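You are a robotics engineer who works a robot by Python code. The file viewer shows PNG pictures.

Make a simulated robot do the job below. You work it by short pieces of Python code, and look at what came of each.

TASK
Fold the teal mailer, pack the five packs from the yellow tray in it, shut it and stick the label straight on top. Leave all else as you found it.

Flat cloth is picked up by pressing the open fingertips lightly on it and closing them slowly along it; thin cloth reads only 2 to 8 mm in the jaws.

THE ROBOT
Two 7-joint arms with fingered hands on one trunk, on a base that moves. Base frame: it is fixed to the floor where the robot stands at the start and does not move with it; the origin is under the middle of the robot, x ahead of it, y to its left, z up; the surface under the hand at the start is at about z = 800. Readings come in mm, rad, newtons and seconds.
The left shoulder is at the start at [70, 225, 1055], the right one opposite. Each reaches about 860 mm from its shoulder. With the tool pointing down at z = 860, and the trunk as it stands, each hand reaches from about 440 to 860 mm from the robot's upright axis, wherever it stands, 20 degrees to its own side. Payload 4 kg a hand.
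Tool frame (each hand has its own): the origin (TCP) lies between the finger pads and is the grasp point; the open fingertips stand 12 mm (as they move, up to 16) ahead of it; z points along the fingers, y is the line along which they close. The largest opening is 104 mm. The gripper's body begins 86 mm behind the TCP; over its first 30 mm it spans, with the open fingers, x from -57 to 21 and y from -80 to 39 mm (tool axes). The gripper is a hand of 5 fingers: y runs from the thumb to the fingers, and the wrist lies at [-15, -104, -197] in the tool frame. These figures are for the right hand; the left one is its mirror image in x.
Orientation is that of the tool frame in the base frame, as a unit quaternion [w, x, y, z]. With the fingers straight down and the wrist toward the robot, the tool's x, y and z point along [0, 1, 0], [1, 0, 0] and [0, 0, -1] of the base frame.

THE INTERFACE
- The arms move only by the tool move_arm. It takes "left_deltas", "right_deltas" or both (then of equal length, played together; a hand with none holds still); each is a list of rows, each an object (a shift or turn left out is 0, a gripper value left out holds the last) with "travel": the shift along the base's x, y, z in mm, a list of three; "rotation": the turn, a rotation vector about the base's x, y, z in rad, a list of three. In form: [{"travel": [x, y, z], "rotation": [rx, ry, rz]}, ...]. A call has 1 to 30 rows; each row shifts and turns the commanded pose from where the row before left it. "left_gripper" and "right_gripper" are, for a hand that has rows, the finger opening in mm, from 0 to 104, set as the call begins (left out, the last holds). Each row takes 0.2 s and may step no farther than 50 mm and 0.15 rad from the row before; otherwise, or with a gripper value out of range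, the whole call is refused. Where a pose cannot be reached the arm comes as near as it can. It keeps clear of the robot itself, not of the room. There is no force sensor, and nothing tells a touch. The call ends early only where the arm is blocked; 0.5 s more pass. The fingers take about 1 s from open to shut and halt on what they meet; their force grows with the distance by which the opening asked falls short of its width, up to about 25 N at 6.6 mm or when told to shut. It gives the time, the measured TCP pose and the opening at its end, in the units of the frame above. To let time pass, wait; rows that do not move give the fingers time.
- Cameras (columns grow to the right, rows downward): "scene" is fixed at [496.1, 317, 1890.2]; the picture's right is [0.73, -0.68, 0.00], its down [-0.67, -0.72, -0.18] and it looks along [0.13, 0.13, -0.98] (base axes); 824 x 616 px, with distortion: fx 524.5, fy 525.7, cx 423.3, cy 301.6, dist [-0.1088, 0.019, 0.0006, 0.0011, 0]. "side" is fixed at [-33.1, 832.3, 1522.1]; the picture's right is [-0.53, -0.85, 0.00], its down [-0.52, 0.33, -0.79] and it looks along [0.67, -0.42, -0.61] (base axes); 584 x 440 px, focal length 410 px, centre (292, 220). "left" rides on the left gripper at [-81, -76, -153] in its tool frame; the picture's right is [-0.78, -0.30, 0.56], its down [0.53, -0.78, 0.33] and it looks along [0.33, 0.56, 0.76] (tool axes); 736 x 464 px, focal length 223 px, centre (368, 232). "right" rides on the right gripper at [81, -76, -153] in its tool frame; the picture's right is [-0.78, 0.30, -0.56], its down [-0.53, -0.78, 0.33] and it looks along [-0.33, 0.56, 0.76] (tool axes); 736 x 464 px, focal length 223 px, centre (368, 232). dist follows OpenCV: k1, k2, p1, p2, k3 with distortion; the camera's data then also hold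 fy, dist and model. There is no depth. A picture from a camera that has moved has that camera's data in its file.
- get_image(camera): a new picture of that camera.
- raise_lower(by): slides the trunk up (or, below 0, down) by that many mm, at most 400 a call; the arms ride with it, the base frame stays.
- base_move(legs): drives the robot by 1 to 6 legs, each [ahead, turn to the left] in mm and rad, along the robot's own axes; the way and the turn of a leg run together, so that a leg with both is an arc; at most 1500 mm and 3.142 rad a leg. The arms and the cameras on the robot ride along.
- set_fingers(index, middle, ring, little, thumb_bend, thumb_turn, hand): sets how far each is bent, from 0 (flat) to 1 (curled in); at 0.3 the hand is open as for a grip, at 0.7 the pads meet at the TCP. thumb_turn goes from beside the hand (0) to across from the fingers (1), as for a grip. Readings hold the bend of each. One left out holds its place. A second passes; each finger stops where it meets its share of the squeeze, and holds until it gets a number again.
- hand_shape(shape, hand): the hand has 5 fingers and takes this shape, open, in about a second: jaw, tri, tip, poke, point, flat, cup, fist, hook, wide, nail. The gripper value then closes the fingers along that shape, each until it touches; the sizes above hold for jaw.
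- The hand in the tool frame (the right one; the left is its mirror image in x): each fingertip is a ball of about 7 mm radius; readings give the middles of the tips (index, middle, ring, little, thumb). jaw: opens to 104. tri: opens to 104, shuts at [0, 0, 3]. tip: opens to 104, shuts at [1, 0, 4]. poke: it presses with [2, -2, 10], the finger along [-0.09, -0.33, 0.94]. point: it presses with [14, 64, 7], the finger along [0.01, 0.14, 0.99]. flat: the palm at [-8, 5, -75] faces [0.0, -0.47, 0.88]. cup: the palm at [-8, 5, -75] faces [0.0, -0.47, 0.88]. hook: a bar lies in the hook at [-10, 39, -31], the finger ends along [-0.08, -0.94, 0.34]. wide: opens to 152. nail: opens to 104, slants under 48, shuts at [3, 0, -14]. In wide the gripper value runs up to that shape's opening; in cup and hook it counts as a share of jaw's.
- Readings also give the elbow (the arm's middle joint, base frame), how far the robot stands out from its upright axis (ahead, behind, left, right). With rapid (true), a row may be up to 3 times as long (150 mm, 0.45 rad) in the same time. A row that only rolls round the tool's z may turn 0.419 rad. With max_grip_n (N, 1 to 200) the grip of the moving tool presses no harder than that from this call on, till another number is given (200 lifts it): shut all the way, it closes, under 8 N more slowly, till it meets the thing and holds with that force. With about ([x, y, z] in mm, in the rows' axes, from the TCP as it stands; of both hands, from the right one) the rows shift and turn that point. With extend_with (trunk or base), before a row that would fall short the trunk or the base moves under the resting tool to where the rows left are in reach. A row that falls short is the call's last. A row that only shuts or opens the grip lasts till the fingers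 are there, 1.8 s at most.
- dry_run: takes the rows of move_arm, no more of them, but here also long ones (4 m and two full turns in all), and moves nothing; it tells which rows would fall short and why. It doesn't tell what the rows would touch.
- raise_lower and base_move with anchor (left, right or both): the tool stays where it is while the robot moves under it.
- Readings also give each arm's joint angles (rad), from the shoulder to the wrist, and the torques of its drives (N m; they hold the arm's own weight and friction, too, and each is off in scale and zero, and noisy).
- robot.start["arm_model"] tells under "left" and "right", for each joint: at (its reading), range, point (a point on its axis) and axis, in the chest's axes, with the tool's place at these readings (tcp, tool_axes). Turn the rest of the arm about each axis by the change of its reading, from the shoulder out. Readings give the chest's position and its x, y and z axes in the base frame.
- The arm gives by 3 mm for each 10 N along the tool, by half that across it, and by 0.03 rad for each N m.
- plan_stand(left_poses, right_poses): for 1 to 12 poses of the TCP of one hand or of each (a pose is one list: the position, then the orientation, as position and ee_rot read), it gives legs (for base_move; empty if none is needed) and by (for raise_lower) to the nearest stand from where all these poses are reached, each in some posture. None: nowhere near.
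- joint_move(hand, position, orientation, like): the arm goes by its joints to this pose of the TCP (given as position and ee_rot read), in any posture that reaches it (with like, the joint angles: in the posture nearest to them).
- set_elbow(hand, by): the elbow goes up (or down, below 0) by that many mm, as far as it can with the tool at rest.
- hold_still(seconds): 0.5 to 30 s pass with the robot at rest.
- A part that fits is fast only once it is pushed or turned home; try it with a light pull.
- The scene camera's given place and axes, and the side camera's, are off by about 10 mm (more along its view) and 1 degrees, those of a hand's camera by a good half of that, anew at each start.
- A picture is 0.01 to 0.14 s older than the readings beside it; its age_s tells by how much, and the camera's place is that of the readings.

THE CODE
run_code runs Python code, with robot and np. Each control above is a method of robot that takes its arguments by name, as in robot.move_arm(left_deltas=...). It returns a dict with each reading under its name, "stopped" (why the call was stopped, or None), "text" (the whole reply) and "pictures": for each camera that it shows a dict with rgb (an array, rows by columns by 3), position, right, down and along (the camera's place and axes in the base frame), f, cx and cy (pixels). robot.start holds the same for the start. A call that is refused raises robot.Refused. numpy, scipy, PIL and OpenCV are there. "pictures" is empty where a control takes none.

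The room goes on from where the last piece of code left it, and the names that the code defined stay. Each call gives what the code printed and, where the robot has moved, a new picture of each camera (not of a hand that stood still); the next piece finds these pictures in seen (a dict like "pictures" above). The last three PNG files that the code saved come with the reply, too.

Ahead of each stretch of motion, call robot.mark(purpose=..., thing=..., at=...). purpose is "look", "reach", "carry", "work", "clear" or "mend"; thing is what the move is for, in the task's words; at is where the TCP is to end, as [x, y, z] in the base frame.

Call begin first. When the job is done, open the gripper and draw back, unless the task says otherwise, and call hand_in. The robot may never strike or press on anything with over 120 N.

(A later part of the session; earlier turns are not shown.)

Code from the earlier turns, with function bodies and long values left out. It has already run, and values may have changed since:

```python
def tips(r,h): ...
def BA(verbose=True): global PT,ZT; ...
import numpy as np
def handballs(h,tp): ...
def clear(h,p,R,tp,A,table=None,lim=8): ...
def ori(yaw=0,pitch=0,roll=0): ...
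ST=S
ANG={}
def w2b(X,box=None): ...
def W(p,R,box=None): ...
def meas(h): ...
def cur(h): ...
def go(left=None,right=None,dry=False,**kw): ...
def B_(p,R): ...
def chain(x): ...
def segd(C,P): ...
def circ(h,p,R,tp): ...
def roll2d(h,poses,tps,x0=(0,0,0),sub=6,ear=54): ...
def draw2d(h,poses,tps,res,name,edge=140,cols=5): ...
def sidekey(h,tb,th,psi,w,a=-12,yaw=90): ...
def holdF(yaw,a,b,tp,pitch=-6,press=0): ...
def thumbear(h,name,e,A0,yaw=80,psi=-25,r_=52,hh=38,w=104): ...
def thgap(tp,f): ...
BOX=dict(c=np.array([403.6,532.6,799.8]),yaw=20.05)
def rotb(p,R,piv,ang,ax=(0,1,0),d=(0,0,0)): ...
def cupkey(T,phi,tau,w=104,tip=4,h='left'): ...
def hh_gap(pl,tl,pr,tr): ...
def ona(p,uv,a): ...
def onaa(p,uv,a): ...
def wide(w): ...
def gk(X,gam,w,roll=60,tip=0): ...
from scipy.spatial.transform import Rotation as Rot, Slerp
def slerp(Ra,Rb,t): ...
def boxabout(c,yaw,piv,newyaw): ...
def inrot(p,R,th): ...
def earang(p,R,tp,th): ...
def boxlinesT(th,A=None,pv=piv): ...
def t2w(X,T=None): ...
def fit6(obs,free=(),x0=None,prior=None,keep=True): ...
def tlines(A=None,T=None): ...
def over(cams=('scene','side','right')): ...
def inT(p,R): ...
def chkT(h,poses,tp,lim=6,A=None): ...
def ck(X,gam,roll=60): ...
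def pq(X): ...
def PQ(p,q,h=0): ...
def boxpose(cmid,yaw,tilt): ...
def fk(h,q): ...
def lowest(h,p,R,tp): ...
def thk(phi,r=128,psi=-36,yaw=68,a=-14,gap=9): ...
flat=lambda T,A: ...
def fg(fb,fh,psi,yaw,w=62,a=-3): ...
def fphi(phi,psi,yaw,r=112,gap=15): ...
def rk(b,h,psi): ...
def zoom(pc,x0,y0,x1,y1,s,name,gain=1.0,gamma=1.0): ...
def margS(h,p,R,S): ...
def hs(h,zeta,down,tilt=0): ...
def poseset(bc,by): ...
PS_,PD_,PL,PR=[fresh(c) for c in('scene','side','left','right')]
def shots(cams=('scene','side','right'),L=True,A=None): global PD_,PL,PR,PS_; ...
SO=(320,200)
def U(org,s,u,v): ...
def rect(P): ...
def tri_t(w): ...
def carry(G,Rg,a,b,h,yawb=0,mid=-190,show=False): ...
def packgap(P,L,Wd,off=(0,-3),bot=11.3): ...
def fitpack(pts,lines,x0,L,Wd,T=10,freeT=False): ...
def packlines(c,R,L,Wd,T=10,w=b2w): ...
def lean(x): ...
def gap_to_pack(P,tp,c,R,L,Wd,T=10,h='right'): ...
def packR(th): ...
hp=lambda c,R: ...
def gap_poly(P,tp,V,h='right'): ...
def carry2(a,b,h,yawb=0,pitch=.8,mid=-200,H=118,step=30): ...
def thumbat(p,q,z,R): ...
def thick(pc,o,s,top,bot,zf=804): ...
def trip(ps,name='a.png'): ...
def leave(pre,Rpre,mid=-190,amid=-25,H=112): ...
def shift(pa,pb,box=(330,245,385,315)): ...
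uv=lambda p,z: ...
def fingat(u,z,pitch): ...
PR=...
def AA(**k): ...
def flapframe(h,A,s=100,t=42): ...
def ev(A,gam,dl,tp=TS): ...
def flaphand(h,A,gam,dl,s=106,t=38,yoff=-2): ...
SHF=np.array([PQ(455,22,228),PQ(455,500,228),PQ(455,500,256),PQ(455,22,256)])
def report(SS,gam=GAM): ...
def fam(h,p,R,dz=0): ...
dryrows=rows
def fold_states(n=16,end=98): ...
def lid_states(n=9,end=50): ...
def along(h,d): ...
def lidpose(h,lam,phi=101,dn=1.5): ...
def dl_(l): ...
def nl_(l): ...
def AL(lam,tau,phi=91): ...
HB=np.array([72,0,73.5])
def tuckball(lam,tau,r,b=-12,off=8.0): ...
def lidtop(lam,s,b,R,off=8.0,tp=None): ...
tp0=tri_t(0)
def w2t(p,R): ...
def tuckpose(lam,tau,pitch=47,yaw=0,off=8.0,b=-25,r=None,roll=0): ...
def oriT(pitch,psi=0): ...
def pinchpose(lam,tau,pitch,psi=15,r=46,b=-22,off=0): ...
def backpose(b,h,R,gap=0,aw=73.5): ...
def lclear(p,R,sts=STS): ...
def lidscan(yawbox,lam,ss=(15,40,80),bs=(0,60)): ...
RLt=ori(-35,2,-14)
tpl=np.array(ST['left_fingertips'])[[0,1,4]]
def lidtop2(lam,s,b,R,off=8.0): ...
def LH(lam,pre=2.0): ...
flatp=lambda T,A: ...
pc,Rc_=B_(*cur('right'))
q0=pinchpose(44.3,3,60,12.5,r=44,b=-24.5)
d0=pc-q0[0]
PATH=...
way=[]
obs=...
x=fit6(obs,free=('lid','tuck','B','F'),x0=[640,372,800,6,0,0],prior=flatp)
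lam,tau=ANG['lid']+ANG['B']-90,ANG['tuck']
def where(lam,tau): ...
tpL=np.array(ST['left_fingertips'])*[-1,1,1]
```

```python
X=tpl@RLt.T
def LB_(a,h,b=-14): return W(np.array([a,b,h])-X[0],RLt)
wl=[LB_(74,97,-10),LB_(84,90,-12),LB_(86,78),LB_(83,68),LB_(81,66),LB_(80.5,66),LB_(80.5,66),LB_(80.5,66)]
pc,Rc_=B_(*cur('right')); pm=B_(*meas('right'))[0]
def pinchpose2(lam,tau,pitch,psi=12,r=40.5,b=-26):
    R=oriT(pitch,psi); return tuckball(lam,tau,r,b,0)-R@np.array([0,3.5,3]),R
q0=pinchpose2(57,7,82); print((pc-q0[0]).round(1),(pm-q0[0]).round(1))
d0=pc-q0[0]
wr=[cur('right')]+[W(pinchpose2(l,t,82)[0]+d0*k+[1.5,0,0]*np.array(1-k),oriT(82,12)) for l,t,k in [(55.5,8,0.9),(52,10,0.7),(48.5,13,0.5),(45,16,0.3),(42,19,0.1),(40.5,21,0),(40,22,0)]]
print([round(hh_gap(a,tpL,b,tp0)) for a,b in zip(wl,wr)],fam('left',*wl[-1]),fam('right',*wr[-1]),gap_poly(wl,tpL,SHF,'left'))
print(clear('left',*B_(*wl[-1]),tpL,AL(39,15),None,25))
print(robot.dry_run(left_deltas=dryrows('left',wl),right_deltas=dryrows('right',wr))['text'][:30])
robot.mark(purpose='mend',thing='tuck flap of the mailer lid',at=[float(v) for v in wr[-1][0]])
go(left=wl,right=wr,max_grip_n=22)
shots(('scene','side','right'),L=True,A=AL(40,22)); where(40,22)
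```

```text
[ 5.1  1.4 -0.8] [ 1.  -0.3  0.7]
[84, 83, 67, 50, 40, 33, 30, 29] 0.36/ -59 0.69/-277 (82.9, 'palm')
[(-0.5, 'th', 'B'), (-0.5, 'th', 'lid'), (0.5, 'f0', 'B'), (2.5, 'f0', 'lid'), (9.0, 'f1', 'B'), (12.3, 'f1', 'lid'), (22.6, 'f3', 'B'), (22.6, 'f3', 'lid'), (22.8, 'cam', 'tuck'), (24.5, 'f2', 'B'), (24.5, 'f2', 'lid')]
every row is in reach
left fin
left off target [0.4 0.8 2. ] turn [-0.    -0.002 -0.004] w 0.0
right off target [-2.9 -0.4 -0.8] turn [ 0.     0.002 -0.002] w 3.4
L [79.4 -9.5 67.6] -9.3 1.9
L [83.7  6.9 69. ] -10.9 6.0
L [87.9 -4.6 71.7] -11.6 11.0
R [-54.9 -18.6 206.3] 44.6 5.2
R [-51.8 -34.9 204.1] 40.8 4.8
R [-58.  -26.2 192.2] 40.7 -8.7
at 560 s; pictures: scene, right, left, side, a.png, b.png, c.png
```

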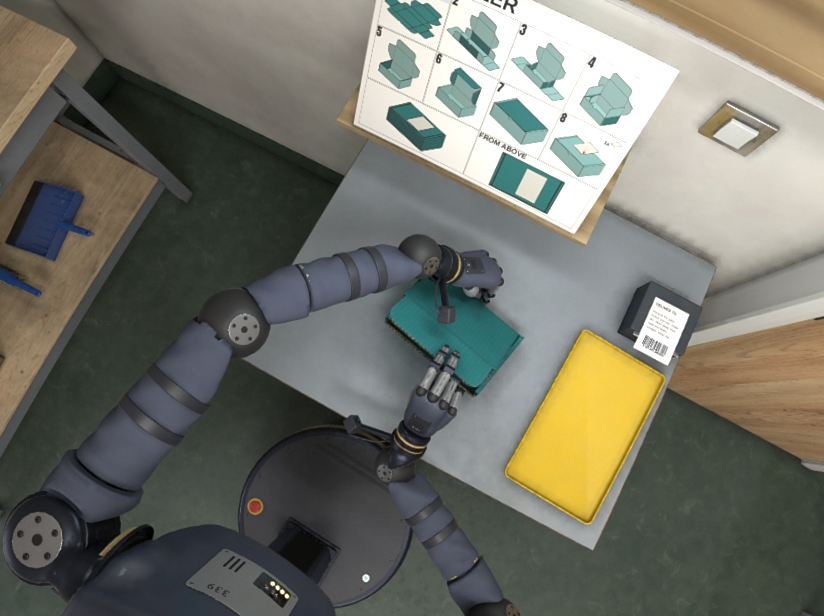

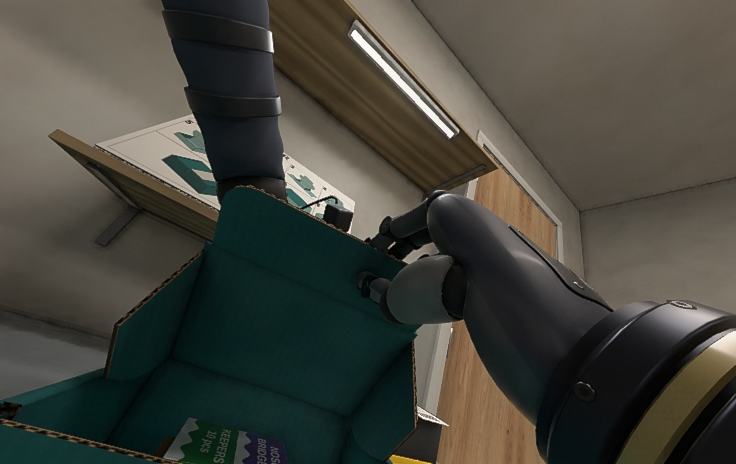

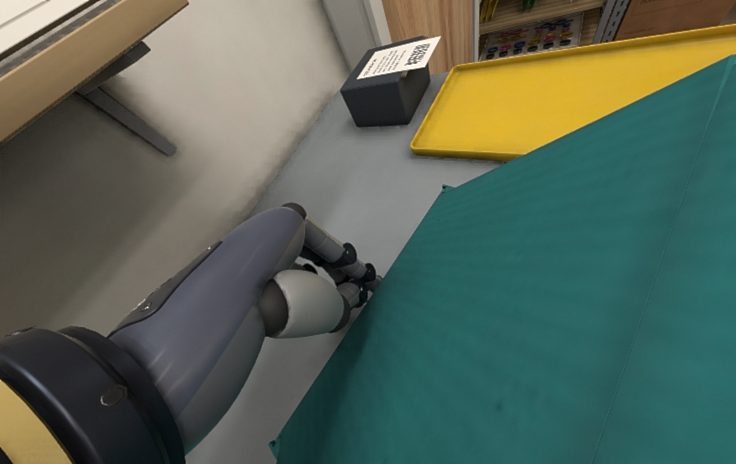

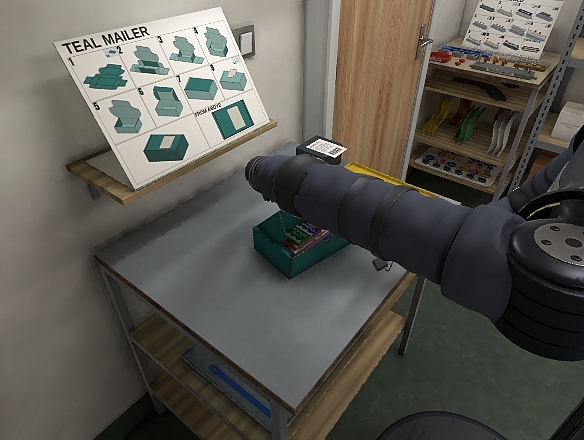

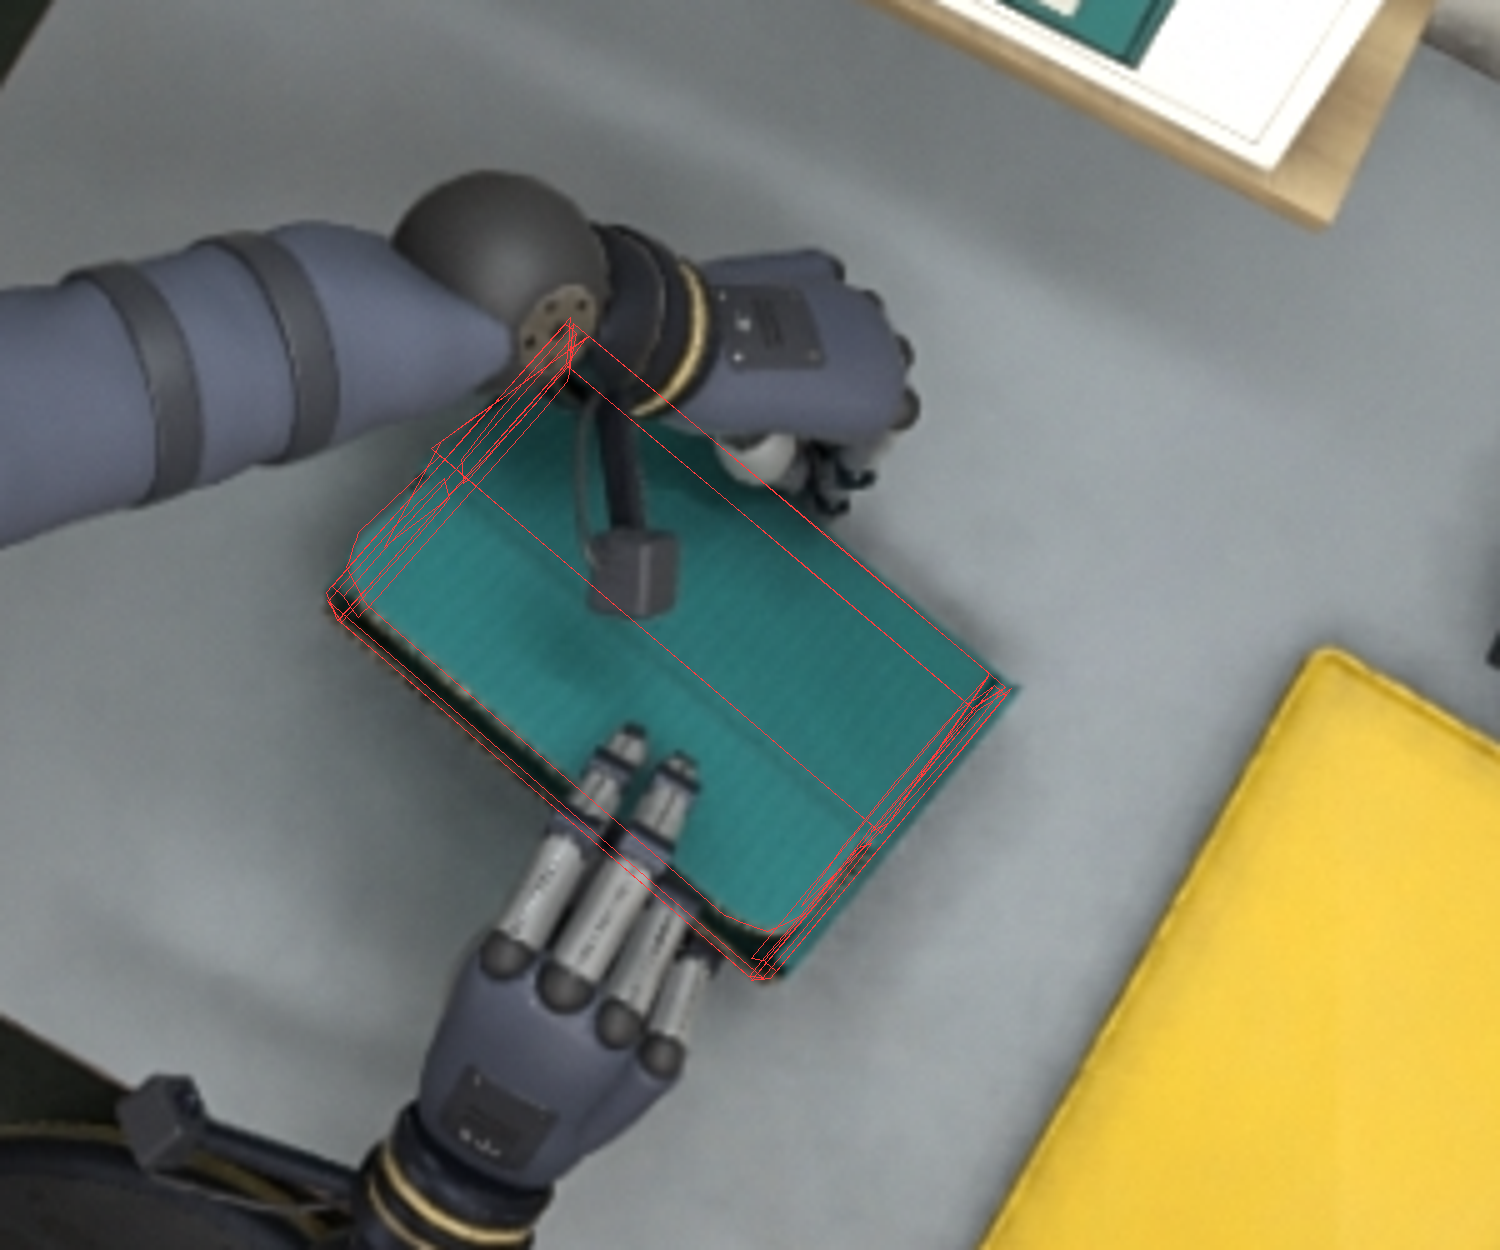

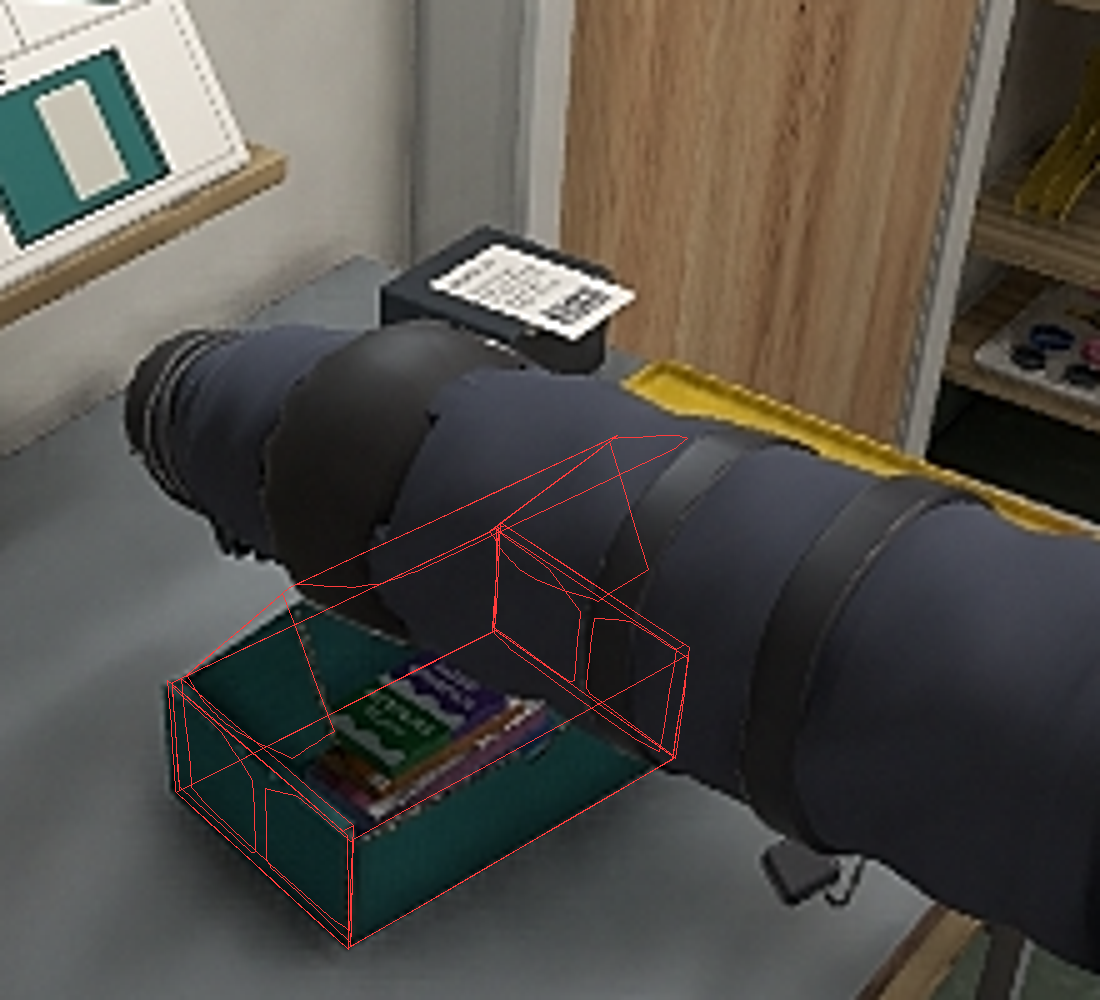

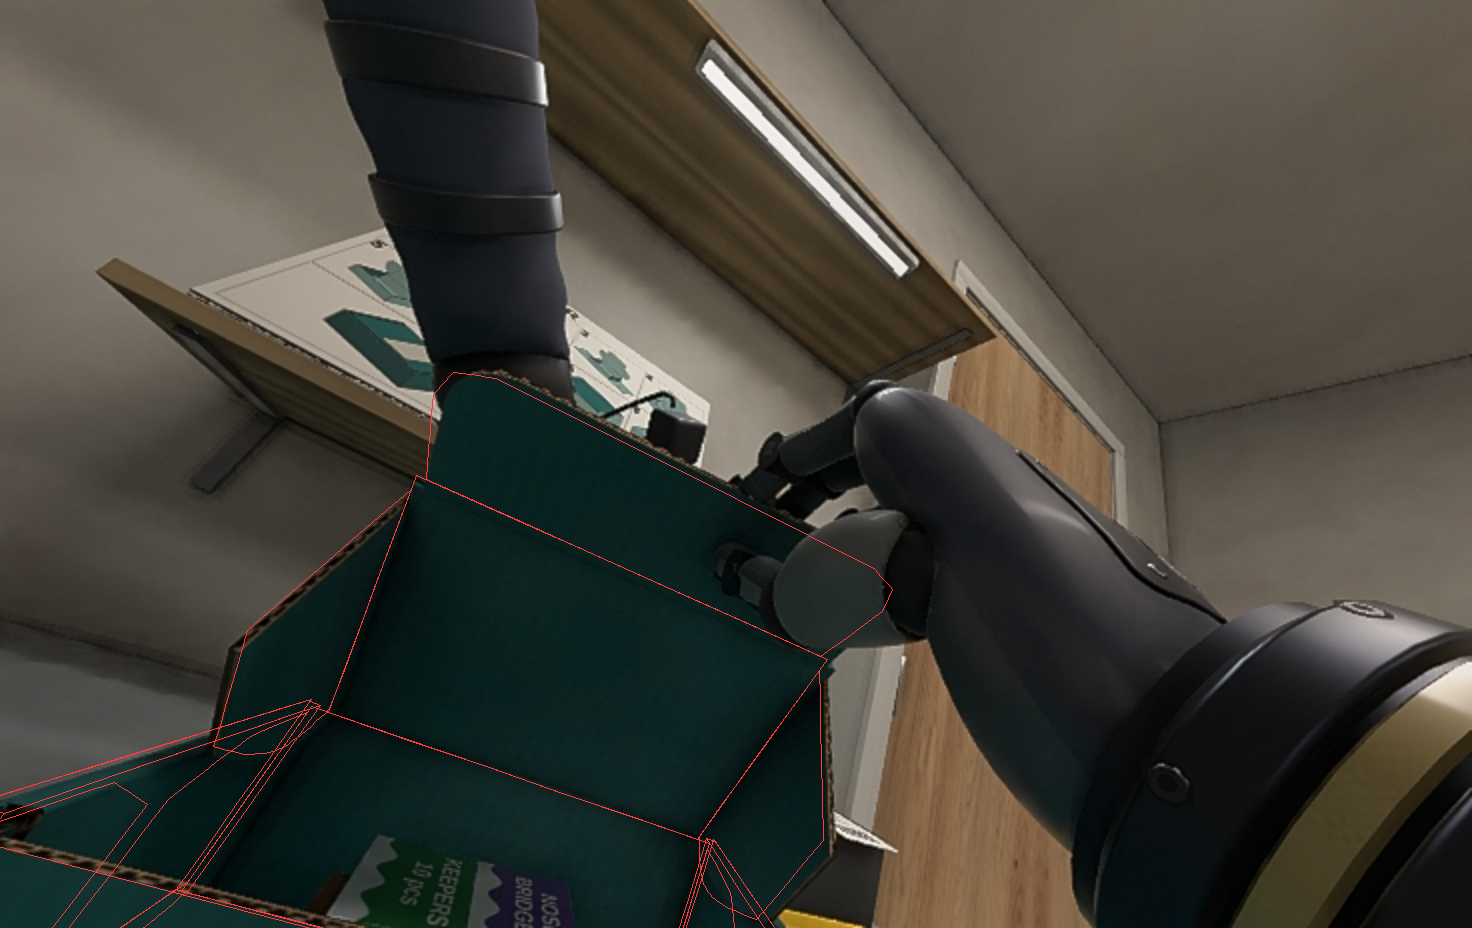

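```python
wr=[W(pinchpose2(l,t,82)[0]+[ex,0,0],oriT(82,12)) for l,t,ex in [(39.8,27,3),(39.8,33,4),(40,40,4.5),(40.3,47,4.5),(40.6,53,4.5),(41,58,4.5)]]
print([round(hh_gap(cur('left'),tpL,b,tp0)) for b in wr])
robot.mark(purpose='work',thing='tuck flap of the mailer lid',at=[float(v) for v in wr[-1][0]])
go(right=wr)
shots(('scene','left','right'),L=True,A=AL(41,58)); where(41,58)
```

```text
[31, 33, 37, 42, 45, 49]
right off target [-8.4 -4.1  8.1] turn [ 0.008 -0.022 -0.016] w 3.9
L [79.2 -8.5 68.4] -8.5 2.1
L [85.7 11.7 68.4] -12.8 7.0
L [90.9 -4.7 72.8] -13.0 13.8
R [-65.  -19.9 189.3] 43.0 17.0
R [-60.9 -35.  188. ] 39.2 15.1
R [-67.4 -28.4 178.3] 47.1 6.6
at 562 s; pictures: scene, right, side, a.png, b.png, c.png
```

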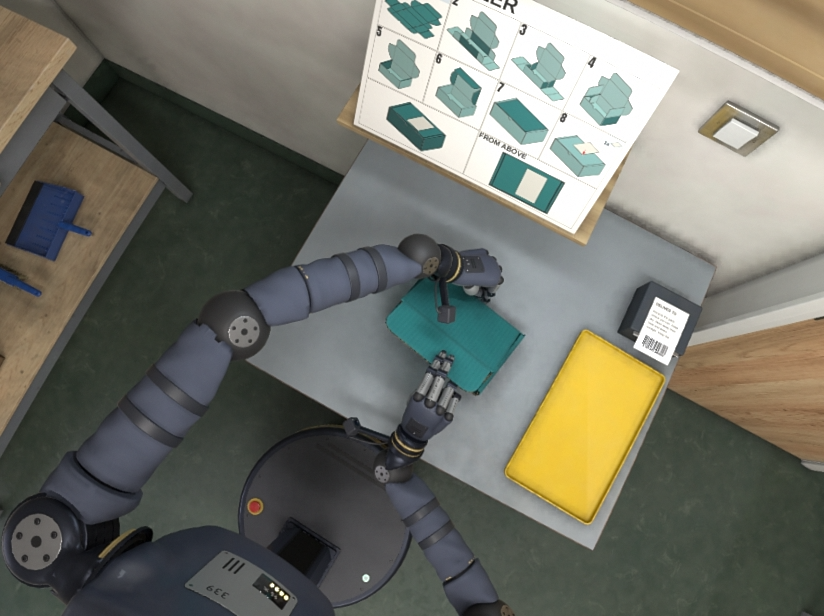

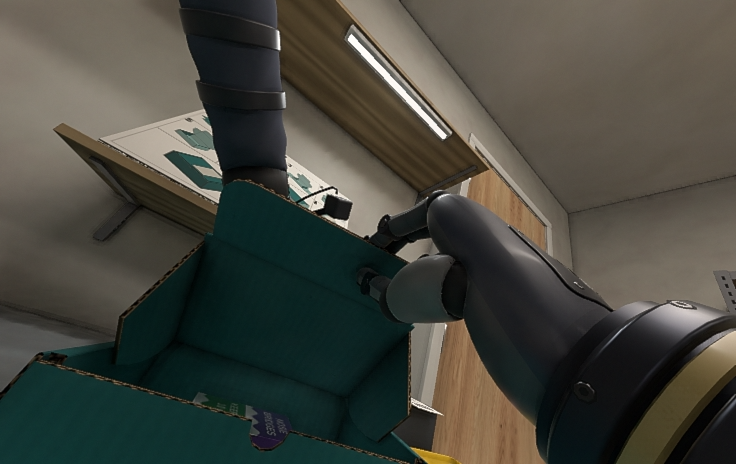

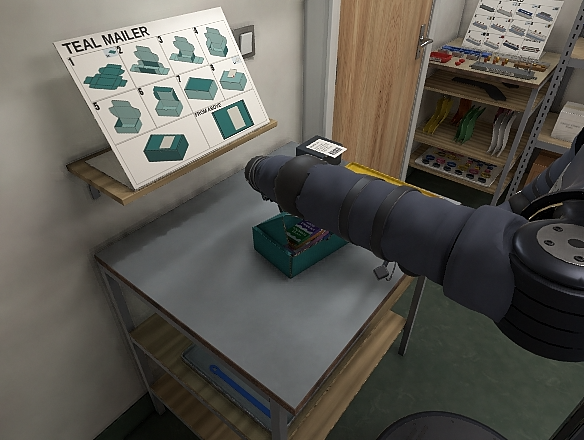

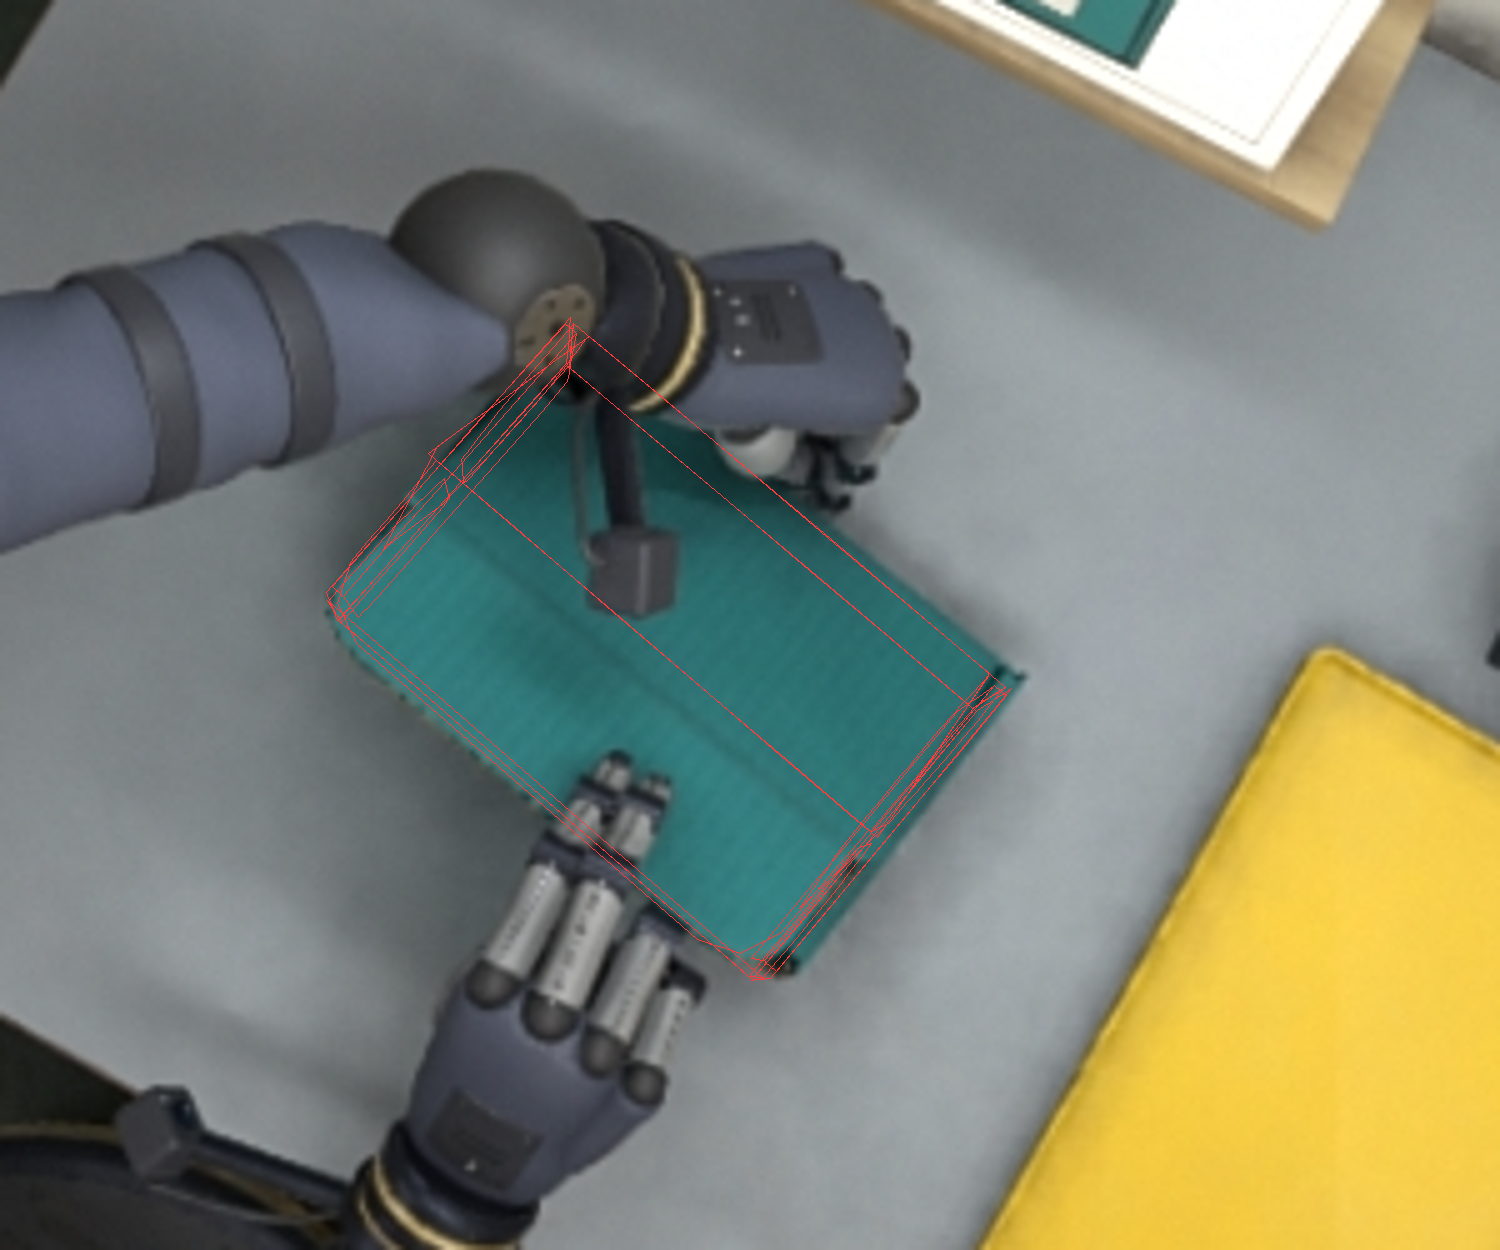

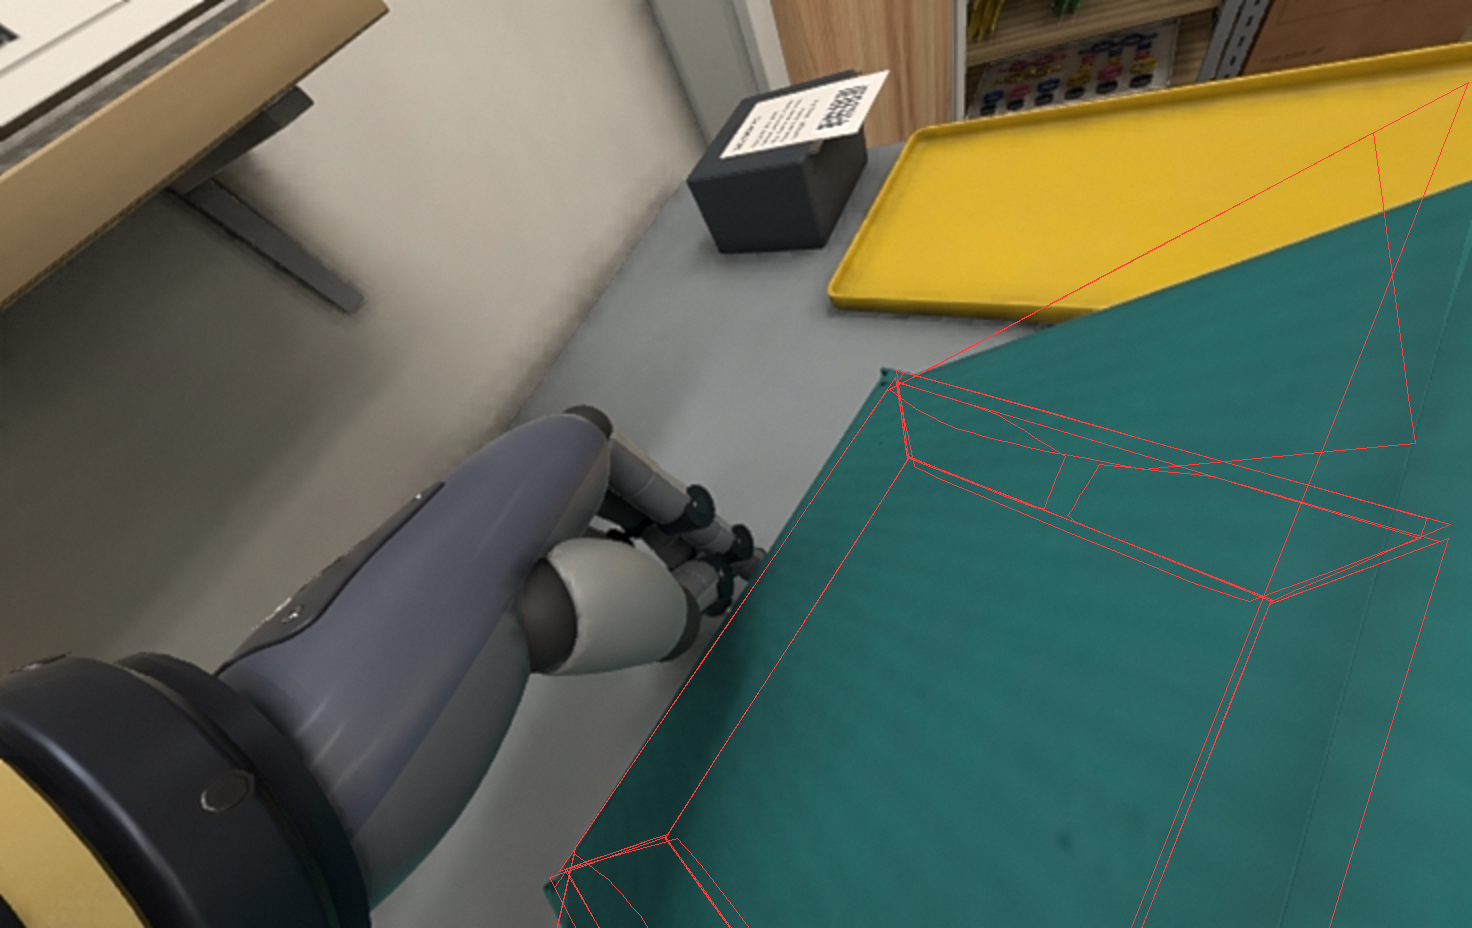

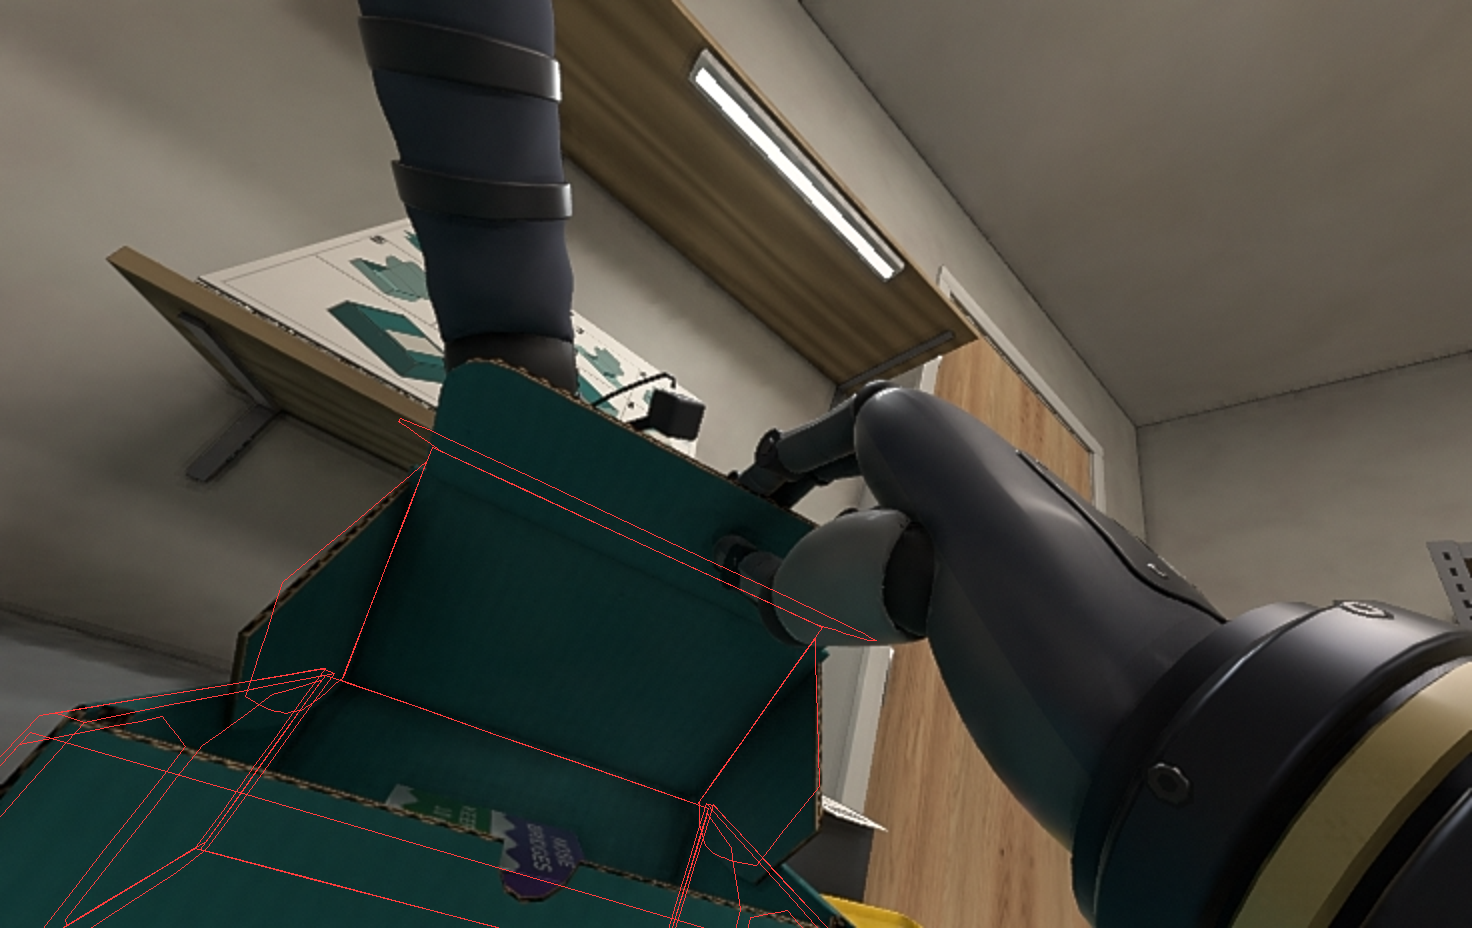

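```python
def tabgap(h,p,R,tp):
    Nn,X,r=handballs(h,tp); Xw=p+X@R.T; o=[]
    for n,x,rr in zip(Nn,Xw,r):
        pp_=pq(x)[0]; d=np.hypot(max(0,-pp_),max(0,x[2]-ZT))-rr; o.append((round(float(d),1),str(n)))
    return min(o)
tpR=np.array(ST['right_fingertips']); print(tpR.round(1))
wr=[W(pinchpose2(l,t,p)[0]+[ex,0,0],oriT(p,12)) for l,t,p,ex in [(44,28,84,4),(42.5,26,87,4),(41,29,90,4),(39.5,34,93,4),(38.5,39,96,4)]]
for w in wr: print(B_(*w)[0].round(0),fam('right',*w),tabgap('right',*w,tp0),round(hh_gap(cur('left'),tpL,w,tp0)))
print(B_(*meas('right'))[0].round(0),B_(*cur('right'))[0].round(0),ST['right_elbow'],clear('left',*B_(*meas('left')),tpL,AL(38,39),None,25)[-3:])
print(robot.dry_run(right_deltas=dryrows('right',wr))['text'][:300])
```

```text
[[  9.5  11.5   3.1]
 [ -6.2  10.8   4.3]
 [-25.6  -4.  -66.4]
 [-38.4  -6.6 -70.8]
 [  1.3   0.4   0.3]]
[-63. -27. 184.] 0.75/-282 (57.3, 'wrist') 42
[-59. -27. 188.] 0.79/-296 (50.3, 'wrist') 37
[-57. -27. 190.] 0.81/-296 (40.8, 'wrist') 35
[-55. -27. 189.] 0.80/-297 (30.6, 'wrist') 33
[-53. -27. 188.] 0.78/-297 (19.8, 'wrist') 34
[-68. -30. 178.] [-59. -27. 170.] [331.8, -42.0, 946.4] [(11.1, 'f1', 'B'), (12.9, 'f1', 'lid'), (24.5, 'wrist', 'lid')]
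every row is in reach
right fingertips at the last pose, as now bent (base frame): [[590.0, 351.0, 1000.0], [595.0, 337.0, 999.0], [537.0, 296.0, 977.0], [536.0, 284.0, 975.0], [591.0, 342.0, 987.0]]
at 562 s; pictures: scene, side
```

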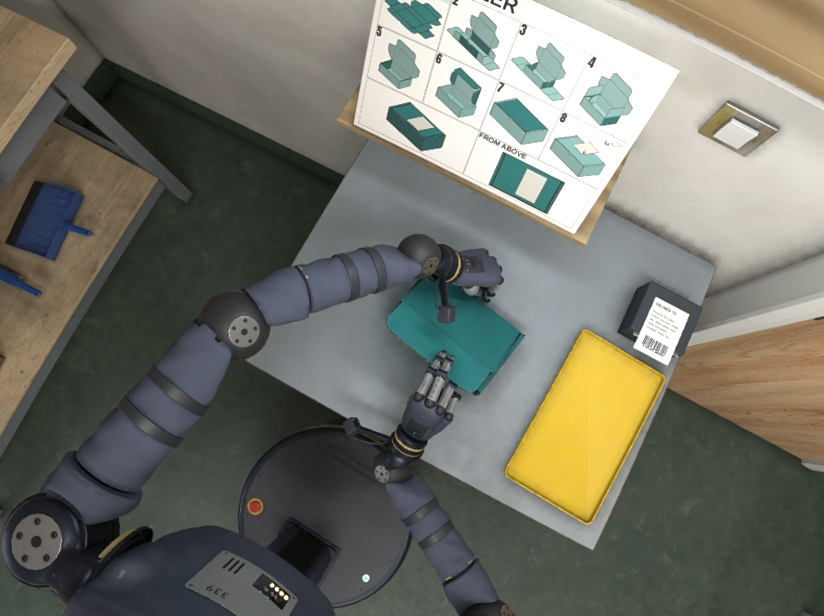

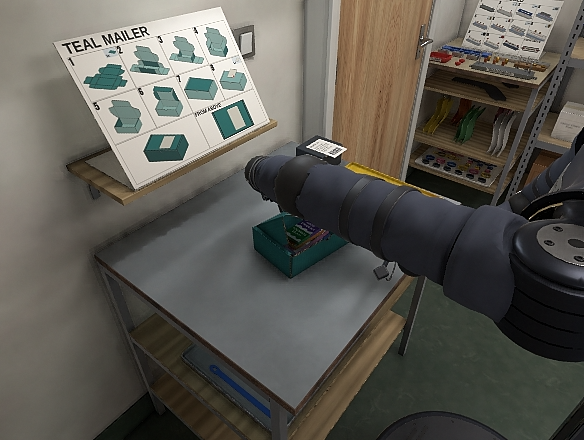

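```python
wr=[W(pinchpose2(l,t,p)[0]+[ex,0,0],oriT(p,12)) for l,t,p,ex in [(44,28,84,3),(42.5,26,87,3),(41,29,90,3.5),(39.5,34,93,4),(38.5,39,95,4)]]
robot.mark(purpose='work',thing='tuck flap of the mailer lid',at=[float(v) for v in wr[-1][0]])
go(right=wr)
shots(('scene','left','right'),L=True,A=AL(39,38)); where(39,38)
```

```text
right off target [-3.5 -1.2  3.5] turn [-0.002  0.001 -0.007] w 3.3
L [79.  -8.8 70. ] -7.1 3.2
L [86.  10.6 68.7] -12.6 7.9
L [91.2 -5.1 73.2] -12.3 14.7
R [-56.8 -17.5 203.1] 44.3 11.2
R [-52.2 -32.3 202. ] 39.6 11.0
R [-57.2 -25.9 191.7] 42.2 -0.1
at 563 s; pictures: scene, right, side, a.png, b.png, c.png
```

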